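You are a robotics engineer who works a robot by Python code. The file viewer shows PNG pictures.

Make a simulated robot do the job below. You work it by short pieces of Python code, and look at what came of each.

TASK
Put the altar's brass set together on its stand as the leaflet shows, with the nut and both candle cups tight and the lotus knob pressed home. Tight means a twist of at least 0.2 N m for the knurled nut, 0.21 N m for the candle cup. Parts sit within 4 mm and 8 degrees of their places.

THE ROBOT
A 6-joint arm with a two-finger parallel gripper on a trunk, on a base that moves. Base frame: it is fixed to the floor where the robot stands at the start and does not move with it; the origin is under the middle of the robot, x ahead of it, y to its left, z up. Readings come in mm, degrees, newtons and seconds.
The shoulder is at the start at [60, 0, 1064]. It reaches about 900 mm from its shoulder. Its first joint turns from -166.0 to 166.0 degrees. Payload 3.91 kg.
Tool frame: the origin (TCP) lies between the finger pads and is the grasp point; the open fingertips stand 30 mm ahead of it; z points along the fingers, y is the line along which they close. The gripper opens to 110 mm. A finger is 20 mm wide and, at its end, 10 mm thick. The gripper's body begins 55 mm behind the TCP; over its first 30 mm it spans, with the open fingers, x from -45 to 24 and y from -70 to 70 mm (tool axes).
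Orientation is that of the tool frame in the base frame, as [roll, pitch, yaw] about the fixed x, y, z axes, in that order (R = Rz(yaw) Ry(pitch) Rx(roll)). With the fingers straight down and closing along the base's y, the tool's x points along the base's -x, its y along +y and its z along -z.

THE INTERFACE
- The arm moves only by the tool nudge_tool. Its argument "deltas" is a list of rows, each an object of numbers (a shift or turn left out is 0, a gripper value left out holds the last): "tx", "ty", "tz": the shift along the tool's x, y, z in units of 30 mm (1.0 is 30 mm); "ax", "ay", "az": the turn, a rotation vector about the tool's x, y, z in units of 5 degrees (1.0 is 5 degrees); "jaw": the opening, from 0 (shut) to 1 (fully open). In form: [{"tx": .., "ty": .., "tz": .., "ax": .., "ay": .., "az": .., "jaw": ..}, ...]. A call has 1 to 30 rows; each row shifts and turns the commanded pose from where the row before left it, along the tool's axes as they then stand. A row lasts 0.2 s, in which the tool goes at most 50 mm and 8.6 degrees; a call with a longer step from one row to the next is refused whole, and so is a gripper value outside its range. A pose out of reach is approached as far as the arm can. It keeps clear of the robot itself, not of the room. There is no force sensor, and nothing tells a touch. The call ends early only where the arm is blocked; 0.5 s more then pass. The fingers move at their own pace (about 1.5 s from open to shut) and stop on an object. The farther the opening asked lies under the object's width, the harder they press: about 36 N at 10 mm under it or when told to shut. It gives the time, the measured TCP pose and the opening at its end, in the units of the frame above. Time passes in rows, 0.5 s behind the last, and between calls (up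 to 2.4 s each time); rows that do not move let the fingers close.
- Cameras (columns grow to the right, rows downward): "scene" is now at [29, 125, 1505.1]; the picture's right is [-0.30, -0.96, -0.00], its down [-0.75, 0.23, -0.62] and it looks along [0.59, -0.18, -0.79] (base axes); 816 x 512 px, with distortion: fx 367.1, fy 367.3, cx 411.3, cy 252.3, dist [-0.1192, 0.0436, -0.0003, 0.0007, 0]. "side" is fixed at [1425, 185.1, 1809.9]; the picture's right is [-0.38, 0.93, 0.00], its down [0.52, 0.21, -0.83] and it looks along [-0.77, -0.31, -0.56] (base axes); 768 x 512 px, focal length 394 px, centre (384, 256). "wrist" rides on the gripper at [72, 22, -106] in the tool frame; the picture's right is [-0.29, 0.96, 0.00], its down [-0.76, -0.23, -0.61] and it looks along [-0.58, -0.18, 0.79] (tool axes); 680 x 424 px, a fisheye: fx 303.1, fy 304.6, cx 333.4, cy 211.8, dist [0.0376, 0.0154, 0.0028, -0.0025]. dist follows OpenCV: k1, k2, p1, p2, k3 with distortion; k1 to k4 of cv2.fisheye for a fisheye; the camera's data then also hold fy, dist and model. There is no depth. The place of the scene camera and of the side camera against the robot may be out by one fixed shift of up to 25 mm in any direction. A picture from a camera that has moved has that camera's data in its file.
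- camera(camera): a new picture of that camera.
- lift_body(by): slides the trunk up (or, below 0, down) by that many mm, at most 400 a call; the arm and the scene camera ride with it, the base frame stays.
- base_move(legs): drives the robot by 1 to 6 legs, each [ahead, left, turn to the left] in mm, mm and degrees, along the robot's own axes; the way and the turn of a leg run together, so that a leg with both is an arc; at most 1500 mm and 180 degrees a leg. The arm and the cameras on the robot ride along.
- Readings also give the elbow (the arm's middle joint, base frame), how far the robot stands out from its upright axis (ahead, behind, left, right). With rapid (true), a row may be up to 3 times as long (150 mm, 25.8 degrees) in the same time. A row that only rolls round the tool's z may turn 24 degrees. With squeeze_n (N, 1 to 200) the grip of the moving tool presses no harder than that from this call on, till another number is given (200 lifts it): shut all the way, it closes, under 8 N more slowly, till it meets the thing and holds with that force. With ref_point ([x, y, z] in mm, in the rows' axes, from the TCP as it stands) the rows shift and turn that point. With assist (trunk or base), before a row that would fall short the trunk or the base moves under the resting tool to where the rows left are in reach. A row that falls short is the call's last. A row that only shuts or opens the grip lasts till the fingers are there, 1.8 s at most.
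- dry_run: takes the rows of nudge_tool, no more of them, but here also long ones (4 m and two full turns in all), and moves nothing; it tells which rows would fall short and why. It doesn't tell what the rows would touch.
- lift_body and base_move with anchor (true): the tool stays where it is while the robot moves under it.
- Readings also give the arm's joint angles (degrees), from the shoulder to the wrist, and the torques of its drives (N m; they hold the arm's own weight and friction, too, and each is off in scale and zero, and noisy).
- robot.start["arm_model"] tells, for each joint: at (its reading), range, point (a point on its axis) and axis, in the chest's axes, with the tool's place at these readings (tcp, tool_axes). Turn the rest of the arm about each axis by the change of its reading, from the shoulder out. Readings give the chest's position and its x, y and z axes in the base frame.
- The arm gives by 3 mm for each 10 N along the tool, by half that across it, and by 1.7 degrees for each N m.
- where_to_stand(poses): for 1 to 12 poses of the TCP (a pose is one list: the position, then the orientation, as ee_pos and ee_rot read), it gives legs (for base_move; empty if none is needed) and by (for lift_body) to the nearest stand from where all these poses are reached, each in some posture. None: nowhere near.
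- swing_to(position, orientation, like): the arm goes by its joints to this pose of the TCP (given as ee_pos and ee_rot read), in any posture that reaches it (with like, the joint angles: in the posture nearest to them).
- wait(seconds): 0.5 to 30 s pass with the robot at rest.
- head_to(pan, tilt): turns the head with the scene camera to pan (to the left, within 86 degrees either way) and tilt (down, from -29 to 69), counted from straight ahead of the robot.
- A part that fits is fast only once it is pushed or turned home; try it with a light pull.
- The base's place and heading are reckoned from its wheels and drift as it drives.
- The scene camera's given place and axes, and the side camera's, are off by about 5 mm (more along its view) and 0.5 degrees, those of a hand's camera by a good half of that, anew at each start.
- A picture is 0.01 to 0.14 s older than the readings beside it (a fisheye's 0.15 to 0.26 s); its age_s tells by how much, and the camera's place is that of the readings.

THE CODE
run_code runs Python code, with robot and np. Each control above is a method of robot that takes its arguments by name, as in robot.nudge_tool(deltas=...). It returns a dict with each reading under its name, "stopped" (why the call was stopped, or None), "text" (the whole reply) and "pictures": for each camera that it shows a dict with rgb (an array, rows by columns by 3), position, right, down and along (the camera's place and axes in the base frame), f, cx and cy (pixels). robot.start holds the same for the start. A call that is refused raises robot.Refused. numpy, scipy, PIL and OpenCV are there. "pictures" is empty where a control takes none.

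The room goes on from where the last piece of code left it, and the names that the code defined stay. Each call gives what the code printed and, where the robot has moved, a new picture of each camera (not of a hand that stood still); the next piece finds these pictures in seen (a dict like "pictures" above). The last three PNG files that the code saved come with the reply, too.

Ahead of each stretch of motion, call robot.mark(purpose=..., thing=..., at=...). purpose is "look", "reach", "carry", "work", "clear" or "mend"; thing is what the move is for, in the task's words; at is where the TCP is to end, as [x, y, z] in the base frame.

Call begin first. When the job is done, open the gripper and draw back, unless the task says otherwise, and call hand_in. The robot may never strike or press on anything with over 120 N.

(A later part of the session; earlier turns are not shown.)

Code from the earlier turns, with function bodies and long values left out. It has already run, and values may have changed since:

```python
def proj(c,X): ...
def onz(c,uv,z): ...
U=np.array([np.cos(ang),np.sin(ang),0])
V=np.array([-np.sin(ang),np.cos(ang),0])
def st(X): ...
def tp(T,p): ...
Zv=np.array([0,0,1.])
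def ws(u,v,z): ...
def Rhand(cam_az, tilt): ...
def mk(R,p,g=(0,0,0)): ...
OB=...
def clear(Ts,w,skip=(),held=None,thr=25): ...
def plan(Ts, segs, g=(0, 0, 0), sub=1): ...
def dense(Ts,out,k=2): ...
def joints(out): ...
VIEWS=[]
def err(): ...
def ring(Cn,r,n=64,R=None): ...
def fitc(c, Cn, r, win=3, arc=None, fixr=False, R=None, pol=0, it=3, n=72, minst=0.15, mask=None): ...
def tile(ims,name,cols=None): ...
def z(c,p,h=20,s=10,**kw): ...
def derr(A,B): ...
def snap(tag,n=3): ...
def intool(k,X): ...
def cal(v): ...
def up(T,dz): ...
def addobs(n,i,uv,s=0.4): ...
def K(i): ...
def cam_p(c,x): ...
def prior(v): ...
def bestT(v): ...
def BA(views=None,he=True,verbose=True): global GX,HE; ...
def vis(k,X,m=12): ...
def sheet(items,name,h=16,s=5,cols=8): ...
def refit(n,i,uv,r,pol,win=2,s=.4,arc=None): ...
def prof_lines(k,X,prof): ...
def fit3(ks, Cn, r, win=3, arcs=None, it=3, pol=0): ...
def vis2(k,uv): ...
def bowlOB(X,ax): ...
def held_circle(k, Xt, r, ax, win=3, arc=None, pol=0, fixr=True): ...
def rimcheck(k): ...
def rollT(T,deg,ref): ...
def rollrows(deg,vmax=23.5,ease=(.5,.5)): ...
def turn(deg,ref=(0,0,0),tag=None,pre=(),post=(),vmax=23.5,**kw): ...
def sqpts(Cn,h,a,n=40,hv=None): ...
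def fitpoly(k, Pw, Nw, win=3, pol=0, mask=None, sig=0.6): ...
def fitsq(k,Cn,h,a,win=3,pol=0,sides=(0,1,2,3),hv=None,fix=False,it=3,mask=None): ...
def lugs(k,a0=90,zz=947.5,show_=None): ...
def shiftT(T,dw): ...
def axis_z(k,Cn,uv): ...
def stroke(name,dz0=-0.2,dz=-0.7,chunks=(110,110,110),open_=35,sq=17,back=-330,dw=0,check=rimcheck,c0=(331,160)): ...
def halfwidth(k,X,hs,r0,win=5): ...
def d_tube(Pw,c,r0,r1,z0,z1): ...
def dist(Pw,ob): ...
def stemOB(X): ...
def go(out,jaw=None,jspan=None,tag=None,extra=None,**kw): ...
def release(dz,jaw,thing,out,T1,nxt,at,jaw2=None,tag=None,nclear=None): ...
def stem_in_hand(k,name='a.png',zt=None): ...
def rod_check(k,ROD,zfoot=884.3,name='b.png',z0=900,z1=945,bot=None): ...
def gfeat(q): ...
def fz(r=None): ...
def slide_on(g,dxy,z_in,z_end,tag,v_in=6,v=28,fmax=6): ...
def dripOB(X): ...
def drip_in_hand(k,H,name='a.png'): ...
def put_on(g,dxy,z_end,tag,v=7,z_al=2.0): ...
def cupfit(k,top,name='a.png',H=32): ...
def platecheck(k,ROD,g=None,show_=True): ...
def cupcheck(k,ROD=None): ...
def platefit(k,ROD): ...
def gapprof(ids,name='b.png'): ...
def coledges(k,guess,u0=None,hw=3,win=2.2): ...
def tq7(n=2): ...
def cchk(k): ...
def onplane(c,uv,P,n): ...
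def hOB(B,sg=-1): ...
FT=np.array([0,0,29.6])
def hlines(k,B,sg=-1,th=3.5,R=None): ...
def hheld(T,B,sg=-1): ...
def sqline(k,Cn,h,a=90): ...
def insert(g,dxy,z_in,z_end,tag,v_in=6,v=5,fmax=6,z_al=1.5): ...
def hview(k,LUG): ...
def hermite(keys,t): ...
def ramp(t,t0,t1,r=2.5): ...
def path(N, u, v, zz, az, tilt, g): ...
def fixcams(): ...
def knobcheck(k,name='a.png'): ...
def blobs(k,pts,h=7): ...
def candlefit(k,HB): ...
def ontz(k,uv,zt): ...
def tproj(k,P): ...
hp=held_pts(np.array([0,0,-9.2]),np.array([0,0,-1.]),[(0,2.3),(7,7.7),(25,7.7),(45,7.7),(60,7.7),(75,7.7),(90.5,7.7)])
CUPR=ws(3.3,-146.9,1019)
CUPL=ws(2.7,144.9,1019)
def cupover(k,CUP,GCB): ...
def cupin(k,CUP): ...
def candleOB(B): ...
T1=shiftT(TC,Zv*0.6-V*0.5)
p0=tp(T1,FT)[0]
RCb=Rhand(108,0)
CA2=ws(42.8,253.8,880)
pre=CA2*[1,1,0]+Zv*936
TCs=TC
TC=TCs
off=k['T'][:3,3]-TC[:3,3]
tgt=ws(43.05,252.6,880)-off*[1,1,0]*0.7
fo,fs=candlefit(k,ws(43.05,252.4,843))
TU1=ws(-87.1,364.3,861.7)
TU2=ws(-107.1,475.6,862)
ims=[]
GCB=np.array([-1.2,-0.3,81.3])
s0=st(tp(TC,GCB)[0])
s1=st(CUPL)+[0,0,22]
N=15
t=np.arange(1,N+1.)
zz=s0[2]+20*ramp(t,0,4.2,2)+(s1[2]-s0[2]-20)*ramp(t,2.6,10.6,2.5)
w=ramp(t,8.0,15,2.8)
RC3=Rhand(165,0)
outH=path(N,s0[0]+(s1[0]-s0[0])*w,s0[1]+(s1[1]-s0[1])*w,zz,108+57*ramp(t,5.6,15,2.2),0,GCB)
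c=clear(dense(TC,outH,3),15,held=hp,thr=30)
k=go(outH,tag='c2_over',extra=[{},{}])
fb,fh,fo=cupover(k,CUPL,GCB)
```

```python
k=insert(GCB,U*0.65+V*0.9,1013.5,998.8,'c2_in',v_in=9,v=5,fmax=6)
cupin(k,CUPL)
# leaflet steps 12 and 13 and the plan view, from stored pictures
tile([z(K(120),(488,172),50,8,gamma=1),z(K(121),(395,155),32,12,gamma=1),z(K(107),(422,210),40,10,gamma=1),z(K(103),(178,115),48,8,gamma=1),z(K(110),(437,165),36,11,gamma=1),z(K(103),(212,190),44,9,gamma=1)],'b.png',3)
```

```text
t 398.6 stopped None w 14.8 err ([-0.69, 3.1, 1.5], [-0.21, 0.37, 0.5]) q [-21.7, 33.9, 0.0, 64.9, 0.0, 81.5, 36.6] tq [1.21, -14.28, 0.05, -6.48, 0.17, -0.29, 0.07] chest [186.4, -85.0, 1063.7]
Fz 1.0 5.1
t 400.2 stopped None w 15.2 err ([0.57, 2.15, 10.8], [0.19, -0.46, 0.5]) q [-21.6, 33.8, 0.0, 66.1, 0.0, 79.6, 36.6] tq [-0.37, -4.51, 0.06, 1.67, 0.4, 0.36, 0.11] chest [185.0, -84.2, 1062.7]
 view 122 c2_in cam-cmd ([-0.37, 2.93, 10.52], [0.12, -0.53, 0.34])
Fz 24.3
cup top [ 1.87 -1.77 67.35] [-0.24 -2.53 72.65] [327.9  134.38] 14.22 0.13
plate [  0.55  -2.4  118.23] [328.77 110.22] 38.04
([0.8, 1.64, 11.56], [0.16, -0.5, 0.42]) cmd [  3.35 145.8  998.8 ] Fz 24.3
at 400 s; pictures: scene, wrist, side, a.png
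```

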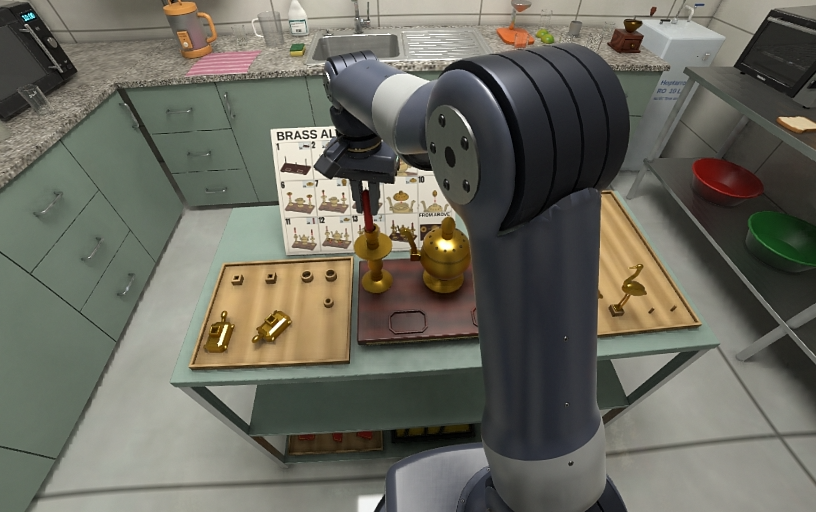

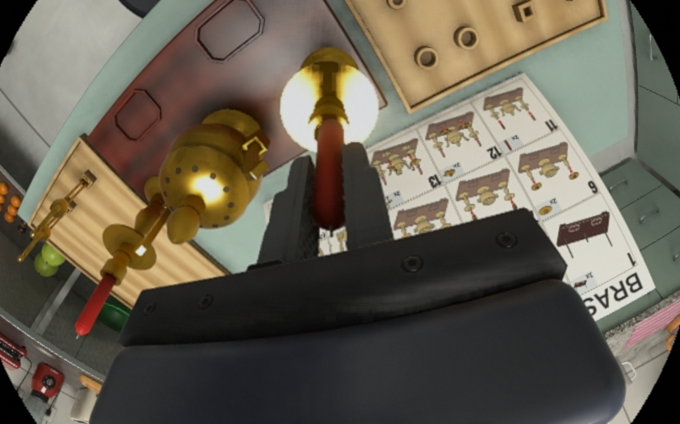

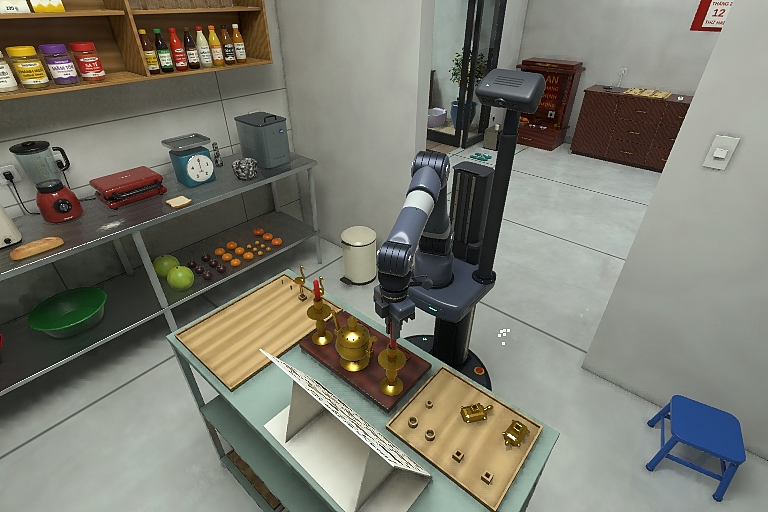

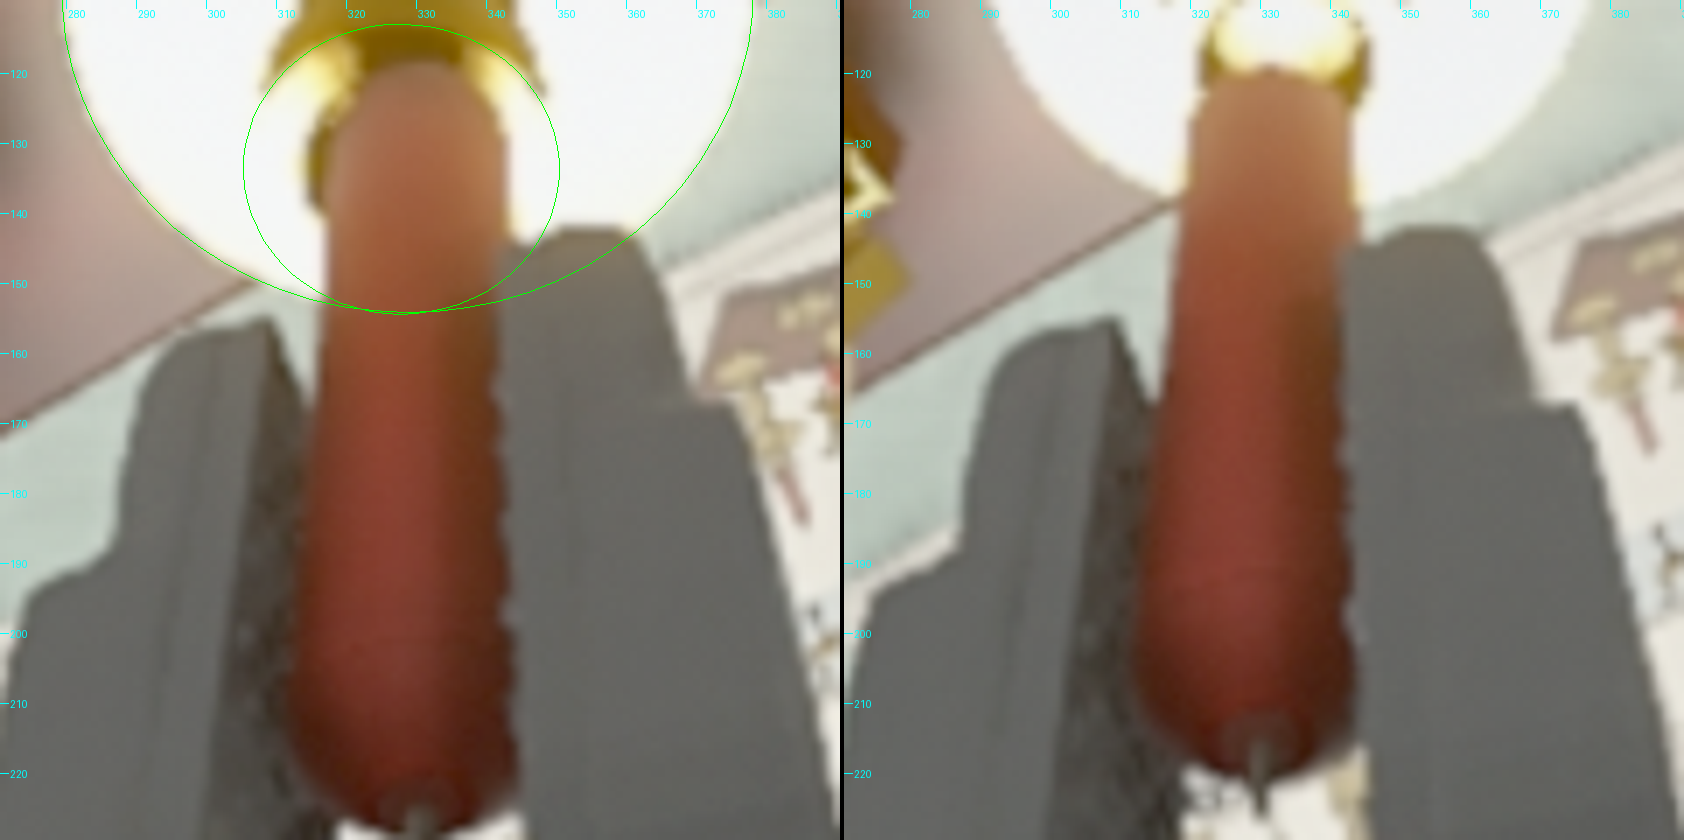

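```python
T1=shiftT(TC,Zv*26-V*0.8)
robot.mark(purpose='mend',thing='candle',at=T1[:3,3].tolist())
k=go(plan(TC,[(T1[:3,3],None,9,0)]),tag='c2_back',extra=[{},{}]); print(fz(),derr(k['T'],TC),st(TC[:3,3]))
S_,D_=fixcams()
tile([z(k,(331,130),30,14,gamma=.8),z(k,(331,215),30,14,gamma=.5)],'a.png')
tile([z(S_,(370,212),30,14,gamma=.7),z(D_,(392,335),30,14,gamma=.7)],'b.png')
```

```text
t 402.0 stopped None w 14.6 err ([-1.3, 3.18, -0.6], [-0.17, 0.15, 0.4]) q [-21.8, 33.5, 0.0, 63.9, -0.1, 82.9, 36.7] tq [0.74, -16.68, -0.02, -7.34, 0.2, -0.07, 0.1] chest [185.8, -85.3, 1064.0]
 view 123 c2_back cam-cmd ([-0.96, 4.21, 1.21], [-0.4, 0.07, 0.49])
0.2 ([-0.19, 1.26, 0.54], [-0.29, 0.11, 0.44]) [   2.27  145.6  1106.1 ]
at 402 s; pictures: scene, wrist, side, a.png, b.png
```

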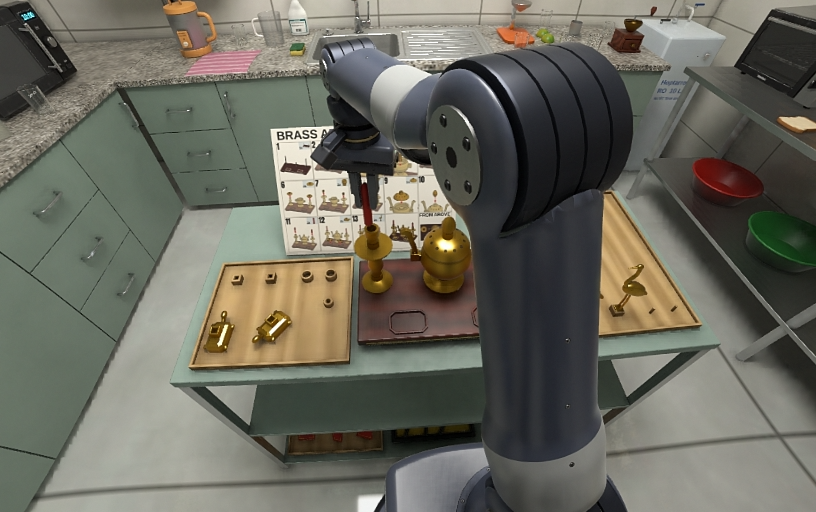

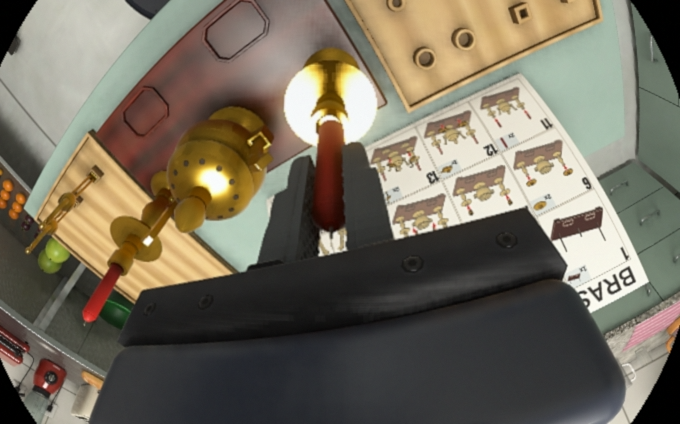

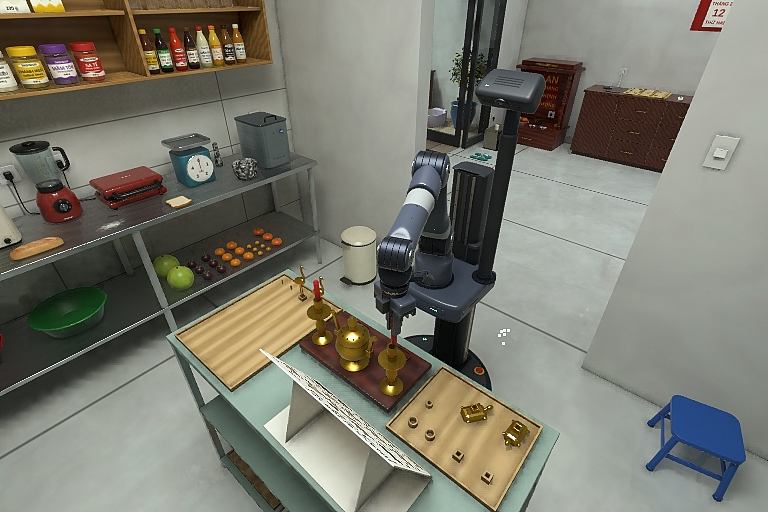

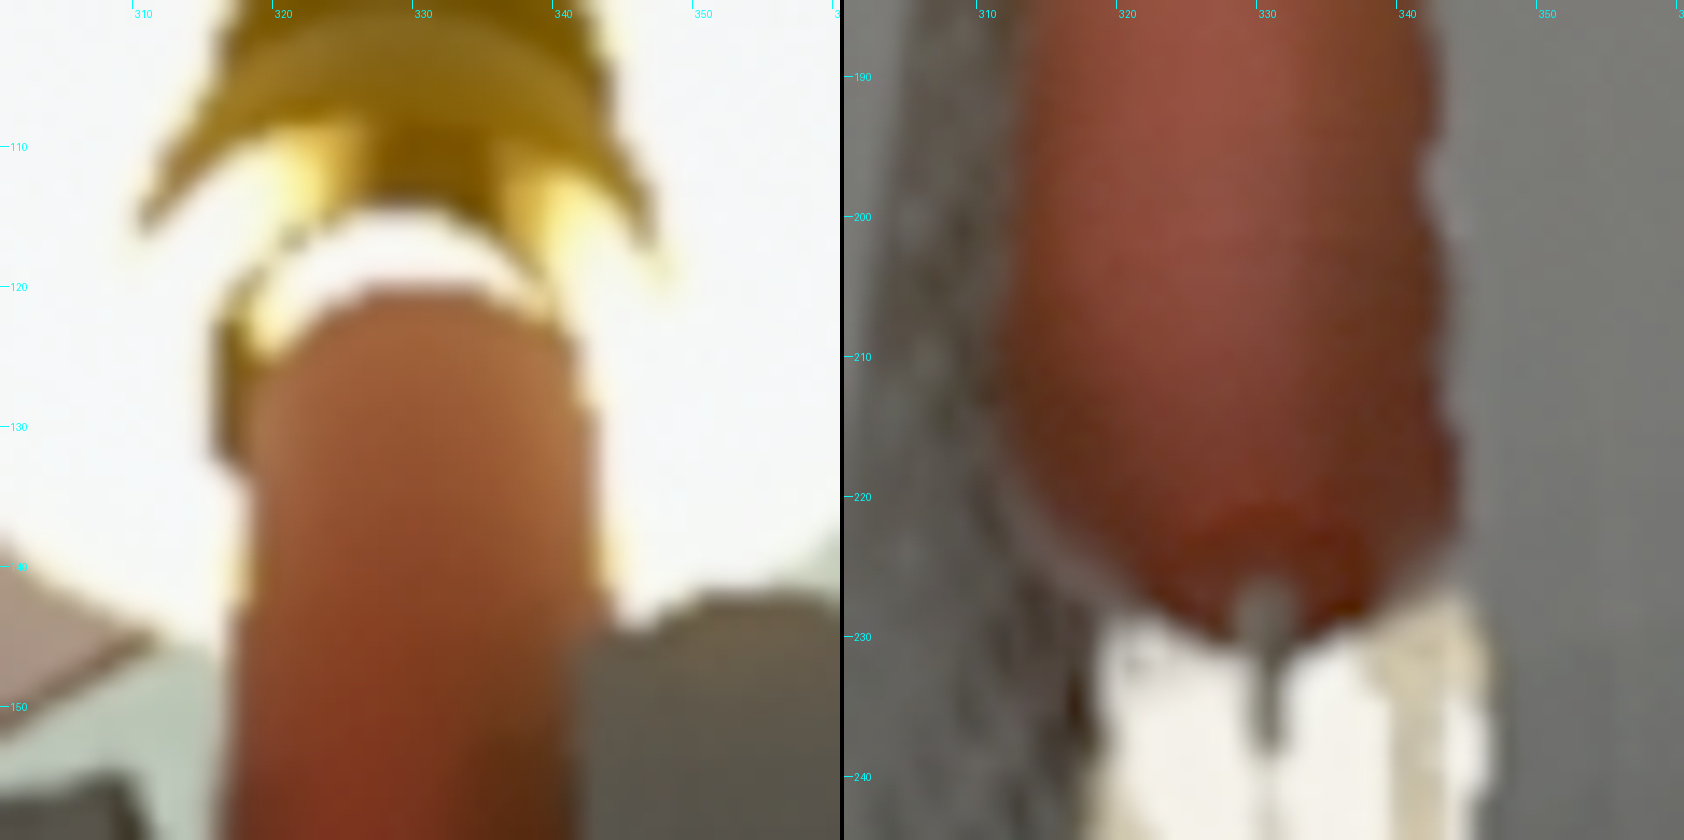

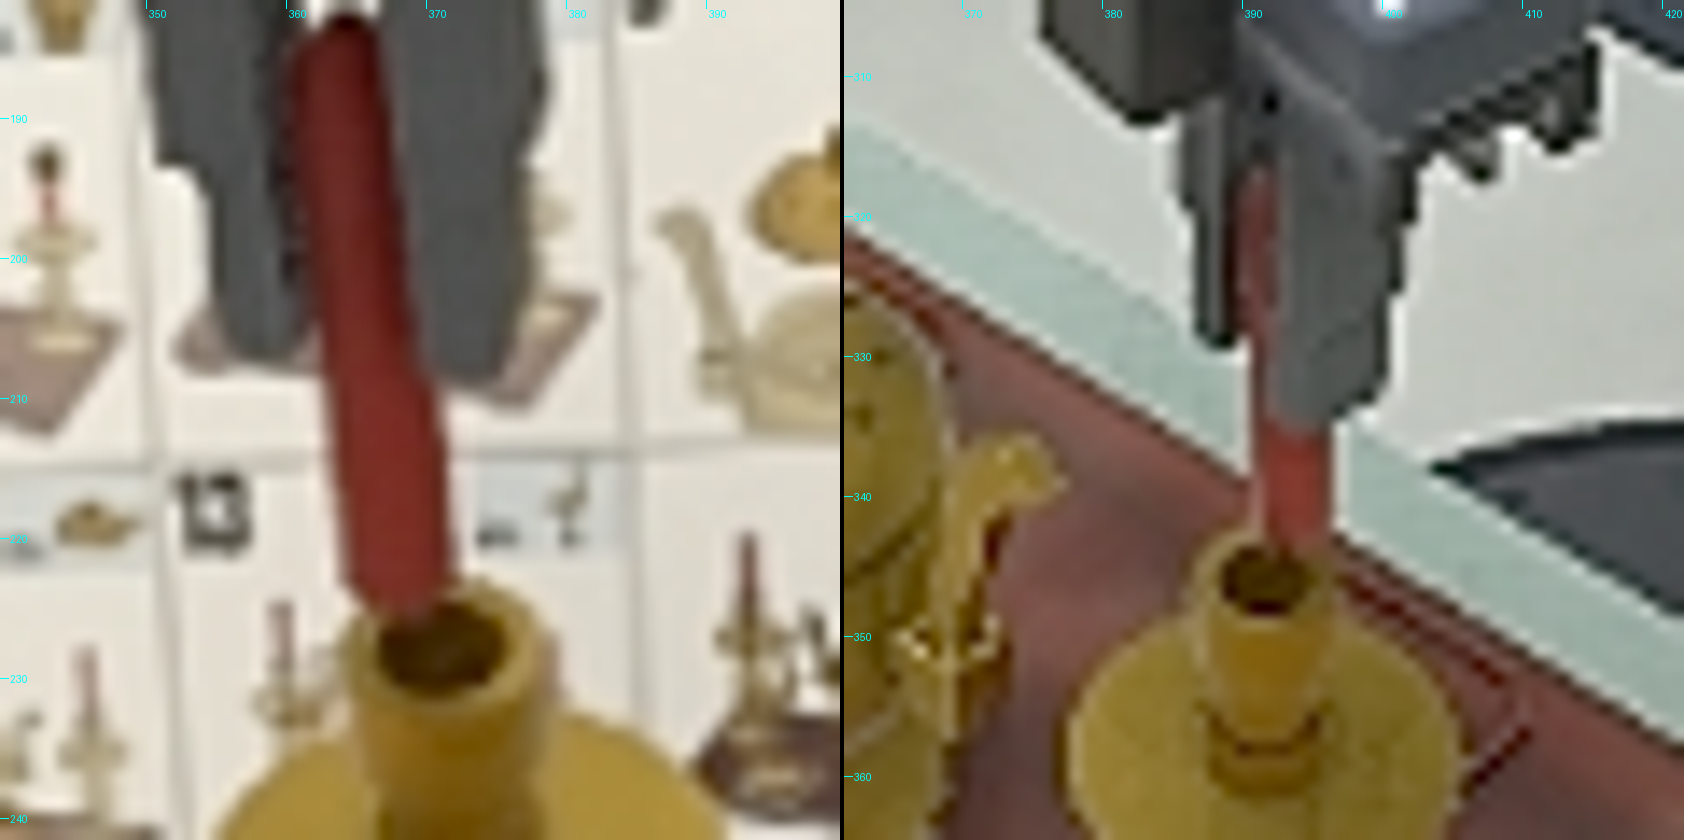

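```python
for zt in (-15,-16.5,-18): print('cone top',ontz(k,(330.7,226.6),zt).round(2))
print('wick',[ontz(K(121),(329.8,226),zt).round(2) for zt in (-14.5,)],[ontz(k,(331,238.3),zt).round(2) for zt in (-20.5,-22,-23.5)])
for zb in (73,74,75):
    fb=fitc(k,tp(k['T'],[0,-0.5,zb])[0],7.7,win=3,arc=[(185,355)],fixr=True); print('bottom',intool(k,fb['C']).round(2),st(fb['C']),round(fb['mad'],2),fb['n'])
Xh=onz(k,(328.5,126.3),1019)
fh=fitc(k,Xh,9.0,win=2,arc=[(150,330)],fixr=True); print('hole',intool(k,fh['C']).round(2),st(fh['C']),round(fh['r'],2),round(fh['mad'],2),fh['n'])
fo=fitc(k,Xh,13.7,win=2.5,arc=[(205,335)],fixr=True); print('outer',intool(k,fo['C']).round(2),st(fo['C']),round(fo['r'],2),round(fo['mad'],2),fo['n'])
fp=fitc(k,CUPL*[1,1,0]+Zv*972,37.5,win=3,arc=[(160,20)]); print('plate',intool(k,fp['C']).round(2),st(fp['C']),round(fp['r'],2),round(fp['mad'],2),fp['n'])
fb=fitc(k,tp(k['T'],[0,-0.5,74])[0],7.7,win=3,arc=[(185,355)],fixr=True)
for c_ in (S_,D_): print(proj(c_,fh['C']).round(1),proj(c_,fb['C']).round(1))
tile([z(k,(331,128),26,16,gamma=1,lines=[fb['line'],fh['line'],fo['line']])],'a.png')
```

```text
cone top [ -2.14  -0.5  -15.  ]
cone top [ -0.93  -0.11 -16.5 ]
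cone top [  0.28   0.29 -18.  ]
wick [array([ -2.15,  -0.87, -14.5 ])] [array([ -3.27,  -0.69, -20.5 ]), array([ -1.96,  -0.27, -22.  ]), array([ -0.66,   0.15, -23.5 ])]
bottom [ 1.07 -0.22 73.  ] [   0.85  146.55 1033.64] 0.07 30
bottom [ 0.73 -0.35 74.  ] [   1.15  146.33 1032.64] 0.06 30
bottom [ 0.38 -0.45 75.  ] [   1.46  146.15 1031.64] 0.07 31
hole [-1.21 -2.62 87.66] [   2.43  143.59 1019.  ] 9.0 0.21 36
outer [-1.22 -2.57 87.66] [   2.45  143.63 1019.  ] 13.7 0.13 23
plate [ -1.79  -2.44 134.66] [  2.95 143.37 972.  ] 38.12 0.14 41
[[371.5 226.7]] [[369.4 221.9]]
[[391.1 344.9]] [[392.3 341.5]]
at 402 s; pictures: a.png
```

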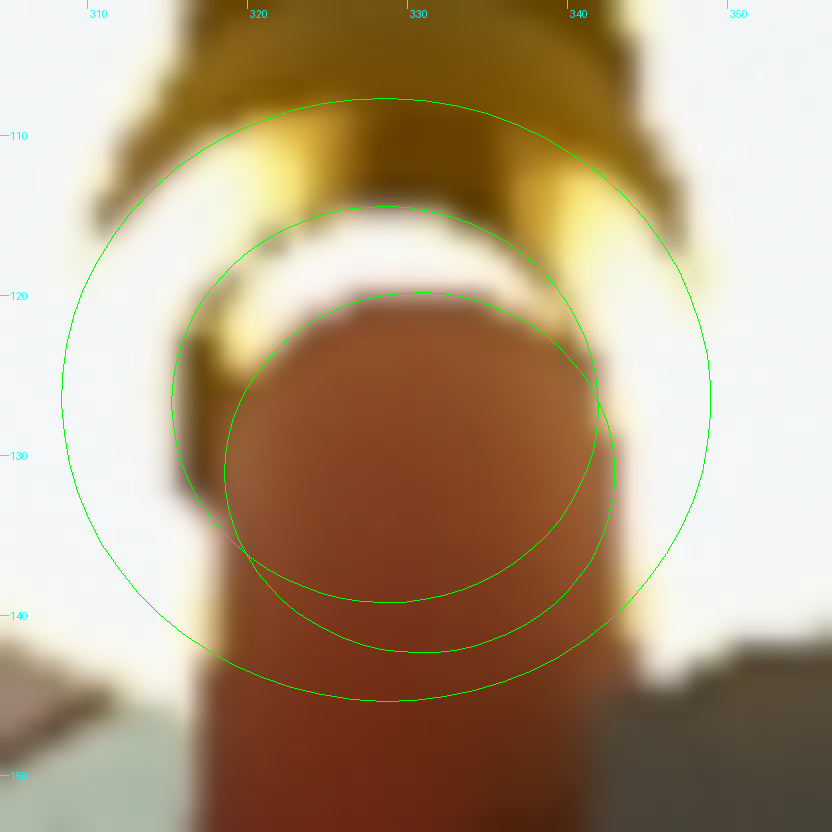

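```python
GCB=np.array([0.7,-0.35,74.0])
robot.mark(purpose='carry',thing='candle',at=mk(RC3,CUPL-Zv*18,GCB)[:3,3].tolist())
p=tp(TC,GCB)[0]+U*1.2-V*2.0; p[2]=1022.5
k=go(plan(TC,[(p,None,5,0)],GCB),tag='c2_over2',extra=[{},{}]); print(fz(),derr(k['T'],TC))
fb=fitc(k,tp(k['T'],GCB)[0],7.7,win=2,arc=[(185,355)],fixr=True); print('bottom',intool(k,fb['C']).round(2),st(fb['C']),round(fb['mad'],2),fb['n'])
fp=fitc(k,CUPL*[1,1,0]+Zv*972,37.5,win=4,arc=[(160,20)]); print('plate',intool(k,fp['C']).round(2),st(fp['C']),round(fp['r'],2),round(fp['mad'],2),fp['n'])
Xh=fp['C']*[1,1,0]+Zv*1019-U*0.6+V*0.35
fo=fitc(k,Xh,13.7,win=2.5,arc=[(205,335)],fixr=True); print('outer',intool(k,fo['C']).round(2),st(fo['C']),round(fo['r'],2),round(fo['mad'],2),fo['n'])
tile([z(k,(331,130),26,16,gamma=1,lines=[fb['line'],fo['line'],proj(k,ring(fo['C'],9.05))]),z(k,(331,130),26,16,gamma=1)],'a.png')
```

```text
t 403.2 stopped None w 14.6 err ([-1.31, 3.15, -1.3], [-0.17, 0.15, 0.4]) q [-21.4, 33.8, 0.0, 65.1, -0.1, 81.2, 36.4] tq [0.83, -17.04, 0.06, -7.46, 0.23, 0.01, 0.08] chest [185.8, -85.3, 1064.1]
 view 124 c2_over2 cam-cmd ([-0.28, 3.83, -0.2], [-0.3, 0.1, 0.44])
-0.5 ([-0.04, 1.17, 0.07], [-0.24, 0.13, 0.42])
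bottom [ 0.66 -0.33 74.  ] [   2.54  144.31 1022.57] 0.07 24
plate [ -1.26   0.6  124.56] [  4.53 144.52 972.  ] 39.17 0.2 34
outer [ 0.33  0.02 77.57] [   2.94  144.55 1019.  ] 13.7 0.1 20
at 403 s; pictures: scene, wrist, side, a.png
```

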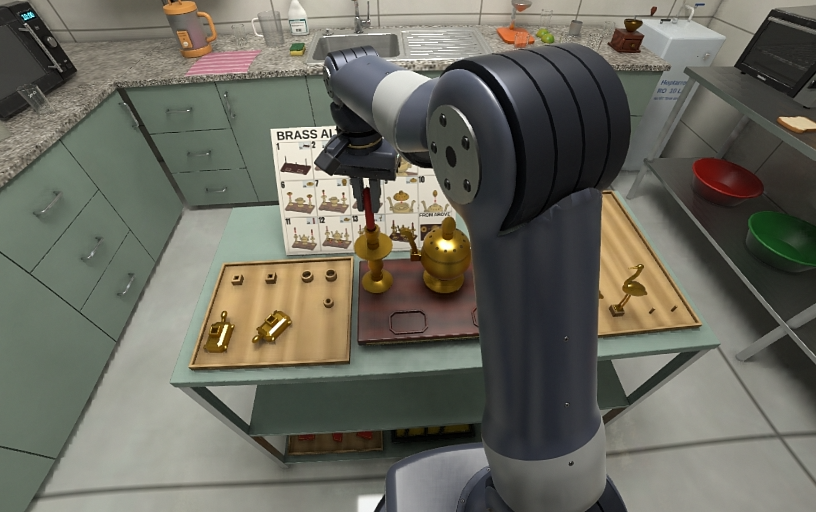

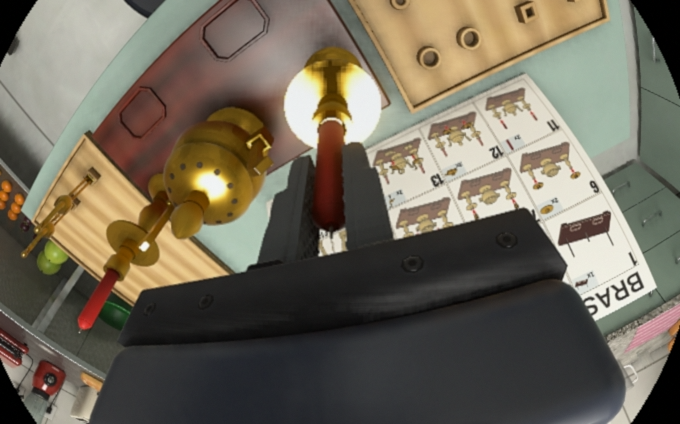

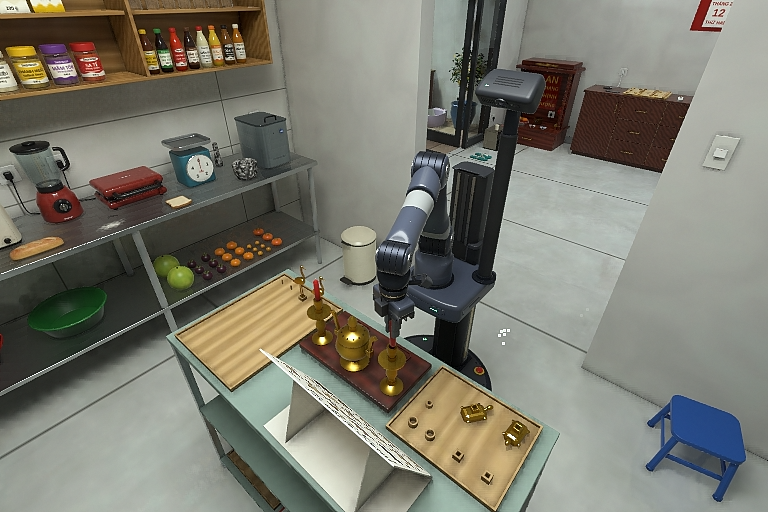

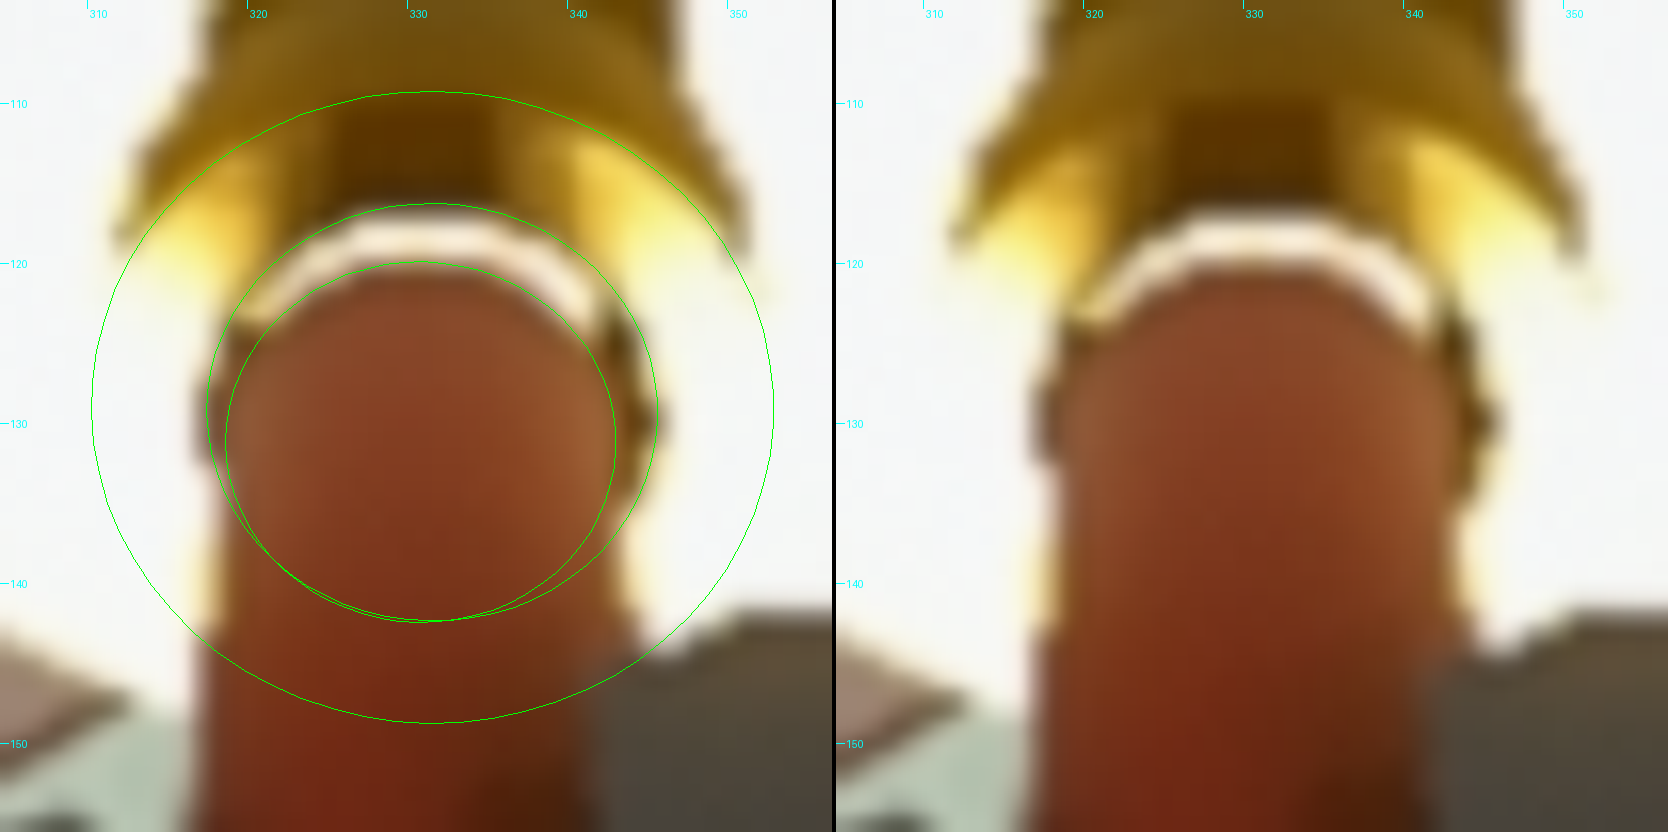

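```python
p=tp(TC,GCB)[0]+U*0.3+V*0.1; f0=fz()
go(plan(TC,[(p*[1,1,0]+Zv*1012.5,None,5,0)],GCB),extra=[]); print('Fz',f0,fz(),err())
if fz()-f0<3.2:
    k=go(plan(TC,[(p*[1,1,0]+Zv*999.0,None,5,0)],GCB),tag='c2_in2')
else: k=snap('c2_chk')
cupin(k,CUPL)
```

```text
t 404.4 stopped None w 14.6 err ([-2.3, 0.3, 1.2], [-0.1, 0.03, 0.3]) q [-21.3, 34.0, 0.0, 66.2, -0.1, 79.7, 36.3] tq [0.01, -15.26, 0.06, -5.19, 0.15, 0.51, 0.17] chest [185.9, -85.3, 1064.1]
Fz -0.5 3.1 ([-2.3, 0.3, 1.2], [-0.1, 0.03, 0.3])
 view 125 c2_chk cam-cmd ([-0.43, 4.09, 1.7], [-0.23, -0.22, 0.5])
cup top [-0.55 -0.06 75.  ] [ 1.99  0.77 68.55] [331.82 132.32] 13.31 0.11
plate [  1.15   0.62 115.48] [332.31 109.54] 37.81
([-0.3, 0.58, 1.06], [-0.17, -0.09, 0.4]) cmd [   3.    143.54 1012.5 ] Fz 3.1
at 404 s; pictures: scene, wrist, side, a.png
```

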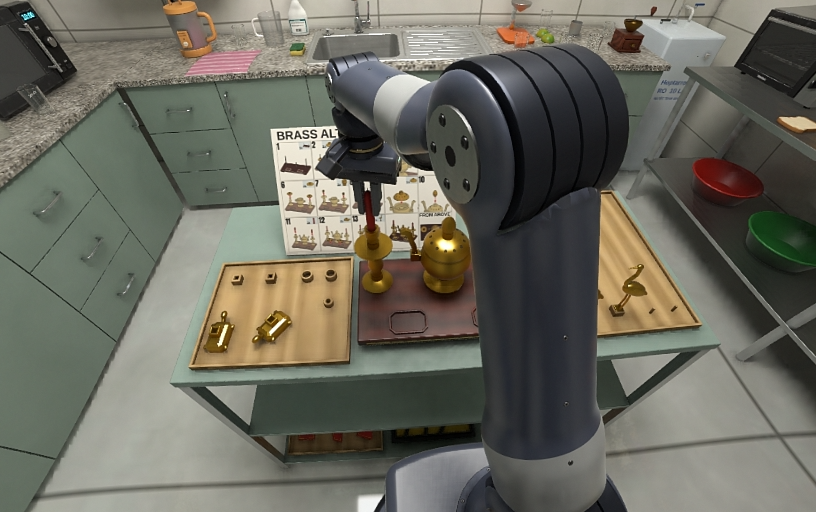

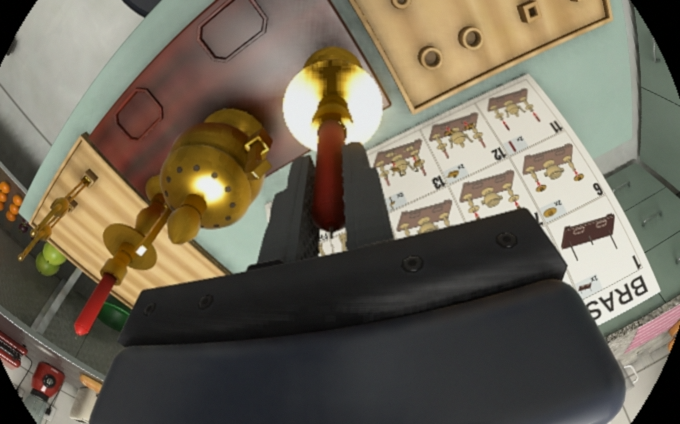

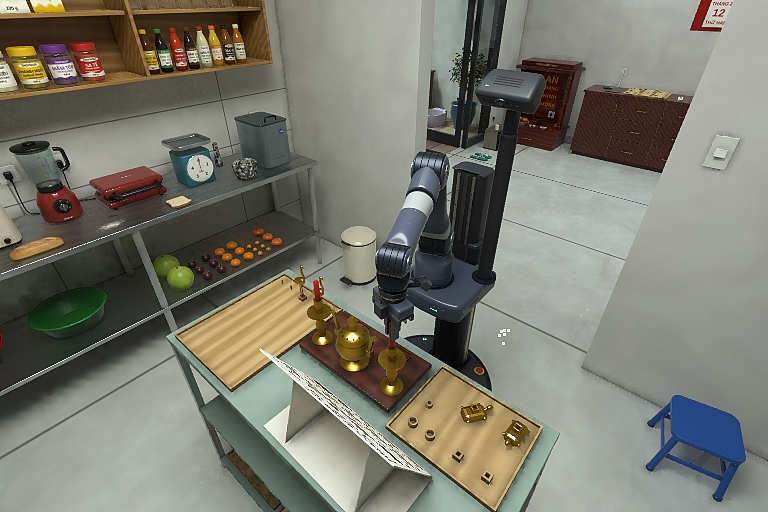

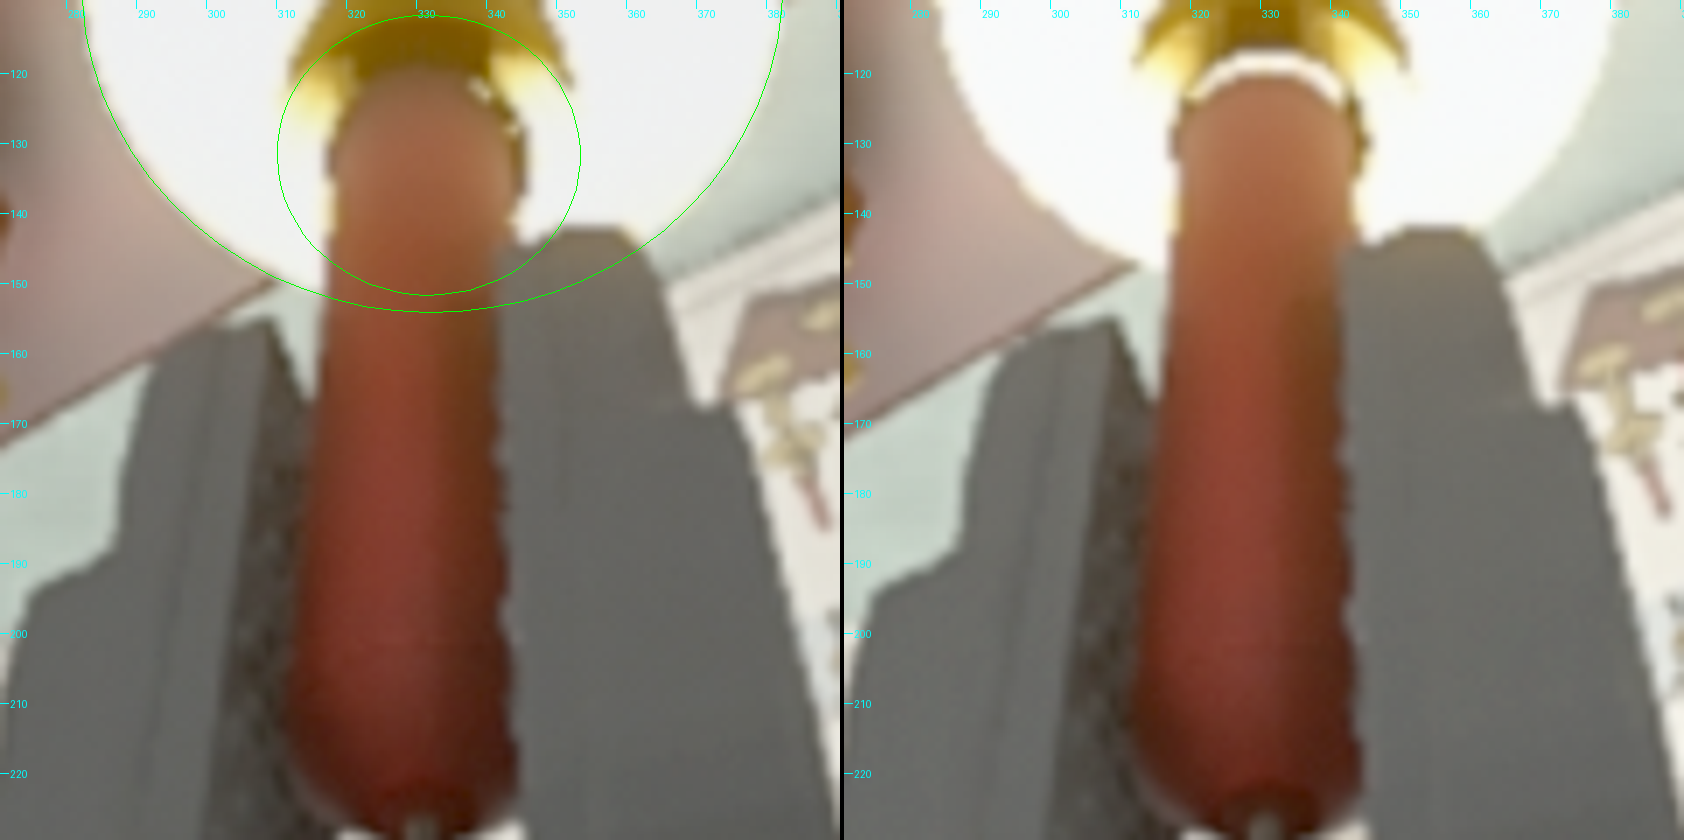

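```python
import inspect
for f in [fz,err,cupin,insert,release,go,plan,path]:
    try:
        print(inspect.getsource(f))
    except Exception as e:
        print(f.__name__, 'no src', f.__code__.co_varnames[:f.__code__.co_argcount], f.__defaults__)
print(st(tp(TC,GCB)), fz(), err())
print(len(VIEWS))
```

```text
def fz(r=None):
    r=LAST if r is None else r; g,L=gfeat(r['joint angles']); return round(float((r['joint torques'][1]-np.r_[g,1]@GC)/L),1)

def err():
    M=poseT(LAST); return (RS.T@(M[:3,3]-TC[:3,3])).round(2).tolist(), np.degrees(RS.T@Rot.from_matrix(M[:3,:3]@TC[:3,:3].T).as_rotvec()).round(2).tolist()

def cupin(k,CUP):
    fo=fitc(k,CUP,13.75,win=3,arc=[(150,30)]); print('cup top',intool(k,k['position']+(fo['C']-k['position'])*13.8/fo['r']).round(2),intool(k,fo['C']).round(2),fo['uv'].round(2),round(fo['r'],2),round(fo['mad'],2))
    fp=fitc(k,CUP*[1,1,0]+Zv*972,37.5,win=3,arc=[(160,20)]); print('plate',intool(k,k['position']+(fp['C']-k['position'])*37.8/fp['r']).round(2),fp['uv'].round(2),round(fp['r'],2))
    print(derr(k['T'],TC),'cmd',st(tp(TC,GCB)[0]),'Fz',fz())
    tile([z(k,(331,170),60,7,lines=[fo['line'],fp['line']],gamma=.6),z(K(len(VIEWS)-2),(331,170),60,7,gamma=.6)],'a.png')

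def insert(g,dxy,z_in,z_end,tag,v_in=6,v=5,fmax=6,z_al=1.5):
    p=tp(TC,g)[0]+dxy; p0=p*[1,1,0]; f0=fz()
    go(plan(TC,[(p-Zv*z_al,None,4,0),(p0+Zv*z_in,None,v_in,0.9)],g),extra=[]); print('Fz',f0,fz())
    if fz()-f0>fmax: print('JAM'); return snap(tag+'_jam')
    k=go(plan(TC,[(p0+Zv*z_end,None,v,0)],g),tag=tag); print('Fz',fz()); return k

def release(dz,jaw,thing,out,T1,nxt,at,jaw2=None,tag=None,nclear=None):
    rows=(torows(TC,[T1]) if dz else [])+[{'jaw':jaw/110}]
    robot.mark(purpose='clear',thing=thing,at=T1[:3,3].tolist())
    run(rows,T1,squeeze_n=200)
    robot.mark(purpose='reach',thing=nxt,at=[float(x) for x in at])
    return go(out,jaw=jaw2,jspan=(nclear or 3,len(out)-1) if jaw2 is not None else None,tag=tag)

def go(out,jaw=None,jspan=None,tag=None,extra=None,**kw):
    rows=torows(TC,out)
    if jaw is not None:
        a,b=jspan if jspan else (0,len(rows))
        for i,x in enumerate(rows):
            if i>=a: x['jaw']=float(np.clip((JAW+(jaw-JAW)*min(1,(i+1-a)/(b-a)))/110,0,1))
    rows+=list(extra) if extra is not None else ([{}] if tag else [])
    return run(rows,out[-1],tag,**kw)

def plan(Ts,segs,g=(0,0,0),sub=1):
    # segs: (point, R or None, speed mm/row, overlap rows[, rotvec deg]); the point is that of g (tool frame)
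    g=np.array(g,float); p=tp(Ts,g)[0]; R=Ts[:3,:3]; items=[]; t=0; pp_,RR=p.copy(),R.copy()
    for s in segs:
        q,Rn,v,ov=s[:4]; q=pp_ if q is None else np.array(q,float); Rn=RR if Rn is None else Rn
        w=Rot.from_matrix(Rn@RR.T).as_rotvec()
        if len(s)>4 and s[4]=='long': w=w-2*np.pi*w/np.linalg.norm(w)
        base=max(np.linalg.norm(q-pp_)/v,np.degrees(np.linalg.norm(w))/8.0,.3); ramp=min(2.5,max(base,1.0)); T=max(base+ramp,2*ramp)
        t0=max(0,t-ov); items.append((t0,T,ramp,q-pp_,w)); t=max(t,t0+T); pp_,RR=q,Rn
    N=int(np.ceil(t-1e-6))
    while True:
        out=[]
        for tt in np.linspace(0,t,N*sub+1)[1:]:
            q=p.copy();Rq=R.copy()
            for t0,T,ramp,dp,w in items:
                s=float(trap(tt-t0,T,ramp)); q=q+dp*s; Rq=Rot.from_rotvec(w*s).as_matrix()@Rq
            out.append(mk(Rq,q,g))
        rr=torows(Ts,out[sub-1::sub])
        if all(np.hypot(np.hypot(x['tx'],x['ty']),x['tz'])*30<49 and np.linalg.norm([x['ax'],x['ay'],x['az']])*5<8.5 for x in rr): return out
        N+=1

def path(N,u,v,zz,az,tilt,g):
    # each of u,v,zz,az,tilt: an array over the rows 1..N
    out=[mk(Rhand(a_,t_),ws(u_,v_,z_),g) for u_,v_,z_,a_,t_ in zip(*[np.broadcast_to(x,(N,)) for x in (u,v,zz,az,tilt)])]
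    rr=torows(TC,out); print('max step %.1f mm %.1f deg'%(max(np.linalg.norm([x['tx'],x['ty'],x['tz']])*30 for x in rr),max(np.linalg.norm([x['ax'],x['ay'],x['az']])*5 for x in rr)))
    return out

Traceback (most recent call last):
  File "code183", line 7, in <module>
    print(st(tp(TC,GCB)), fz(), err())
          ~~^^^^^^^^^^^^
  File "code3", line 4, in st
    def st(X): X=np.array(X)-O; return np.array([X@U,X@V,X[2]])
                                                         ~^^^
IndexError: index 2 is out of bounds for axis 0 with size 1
at 404 s; pictures: none, as the robot has not moved
```

```python
print(st(tp(TC,GCB)[0]), fz(), err())
print(len(VIEWS))
k=K(125)
cupin(k,CUPL)
```

```text
[   3.    143.54 1012.5 ] 3.1 ([-2.3, 0.3, 1.2], [-0.1, 0.03, 0.3])
126
cup top [-0.55 -0.06 75.  ] [ 1.99  0.77 68.55] [331.82 132.32] 13.31 0.11
plate [  1.15   0.62 115.48] [332.31 109.54] 37.81
([-0.3, 0.58, 1.06], [-0.17, -0.09, 0.4]) cmd [   3.    143.54 1012.5 ] Fz 3.1
at 404 s; pictures: a.png
```

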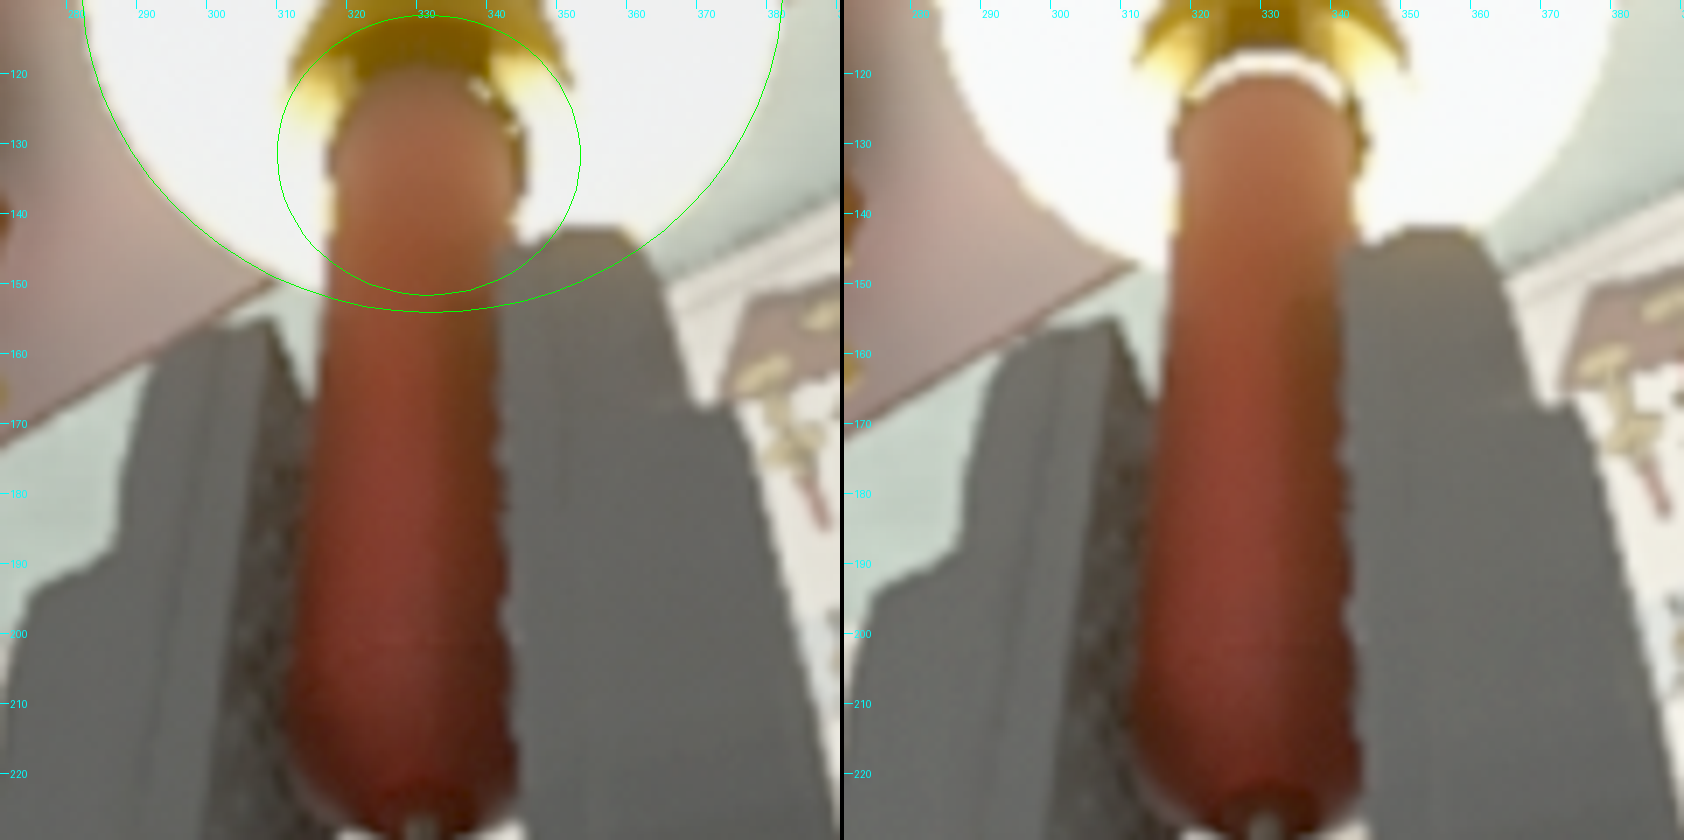

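```python
for i in range(112,126):
    kk=K(i); print(i,VIEWS[i].get('tag') if isinstance(VIEWS[i],dict) else None, st(kk['T'][:3,3]).round(1))
ims=[z(K(i),(331,135),32,8,gamma=.8) for i in (114,115,116,123,124,125)]
tile(ims,'a.png',3)
```

```text
112 knob_p1 [   3.7   -2.3 1034.1]
113 knob_p2 [   3.4   -1.5 1035.8]
114 knob_pull [   4.1   -1.4 1038.3]
115 c1_pre [ 42.6 308.7 965.2]
116 c1_grip [ 40.9 308.9 907.7]
117 c1_over [   3.  -145.6 1122.1]
118 c1_in [   2.9 -145.6 1081.1]
119 c2_pre [ 42.1 254.4 965. ]
120 c2_grip [ 42.5 252.6 909.4]
121 c2_over [   0.9  145.4 1122.7]
122 c2_in [   3.1  148.  1091.7]
123 c2_back [   2.1  146.9 1106.6]
124 c2_over2 [   3.4  144.8 1096.6]
125 c2_chk [   3.5  144.3 1087.6]
at 404 s; pictures: a.png
```

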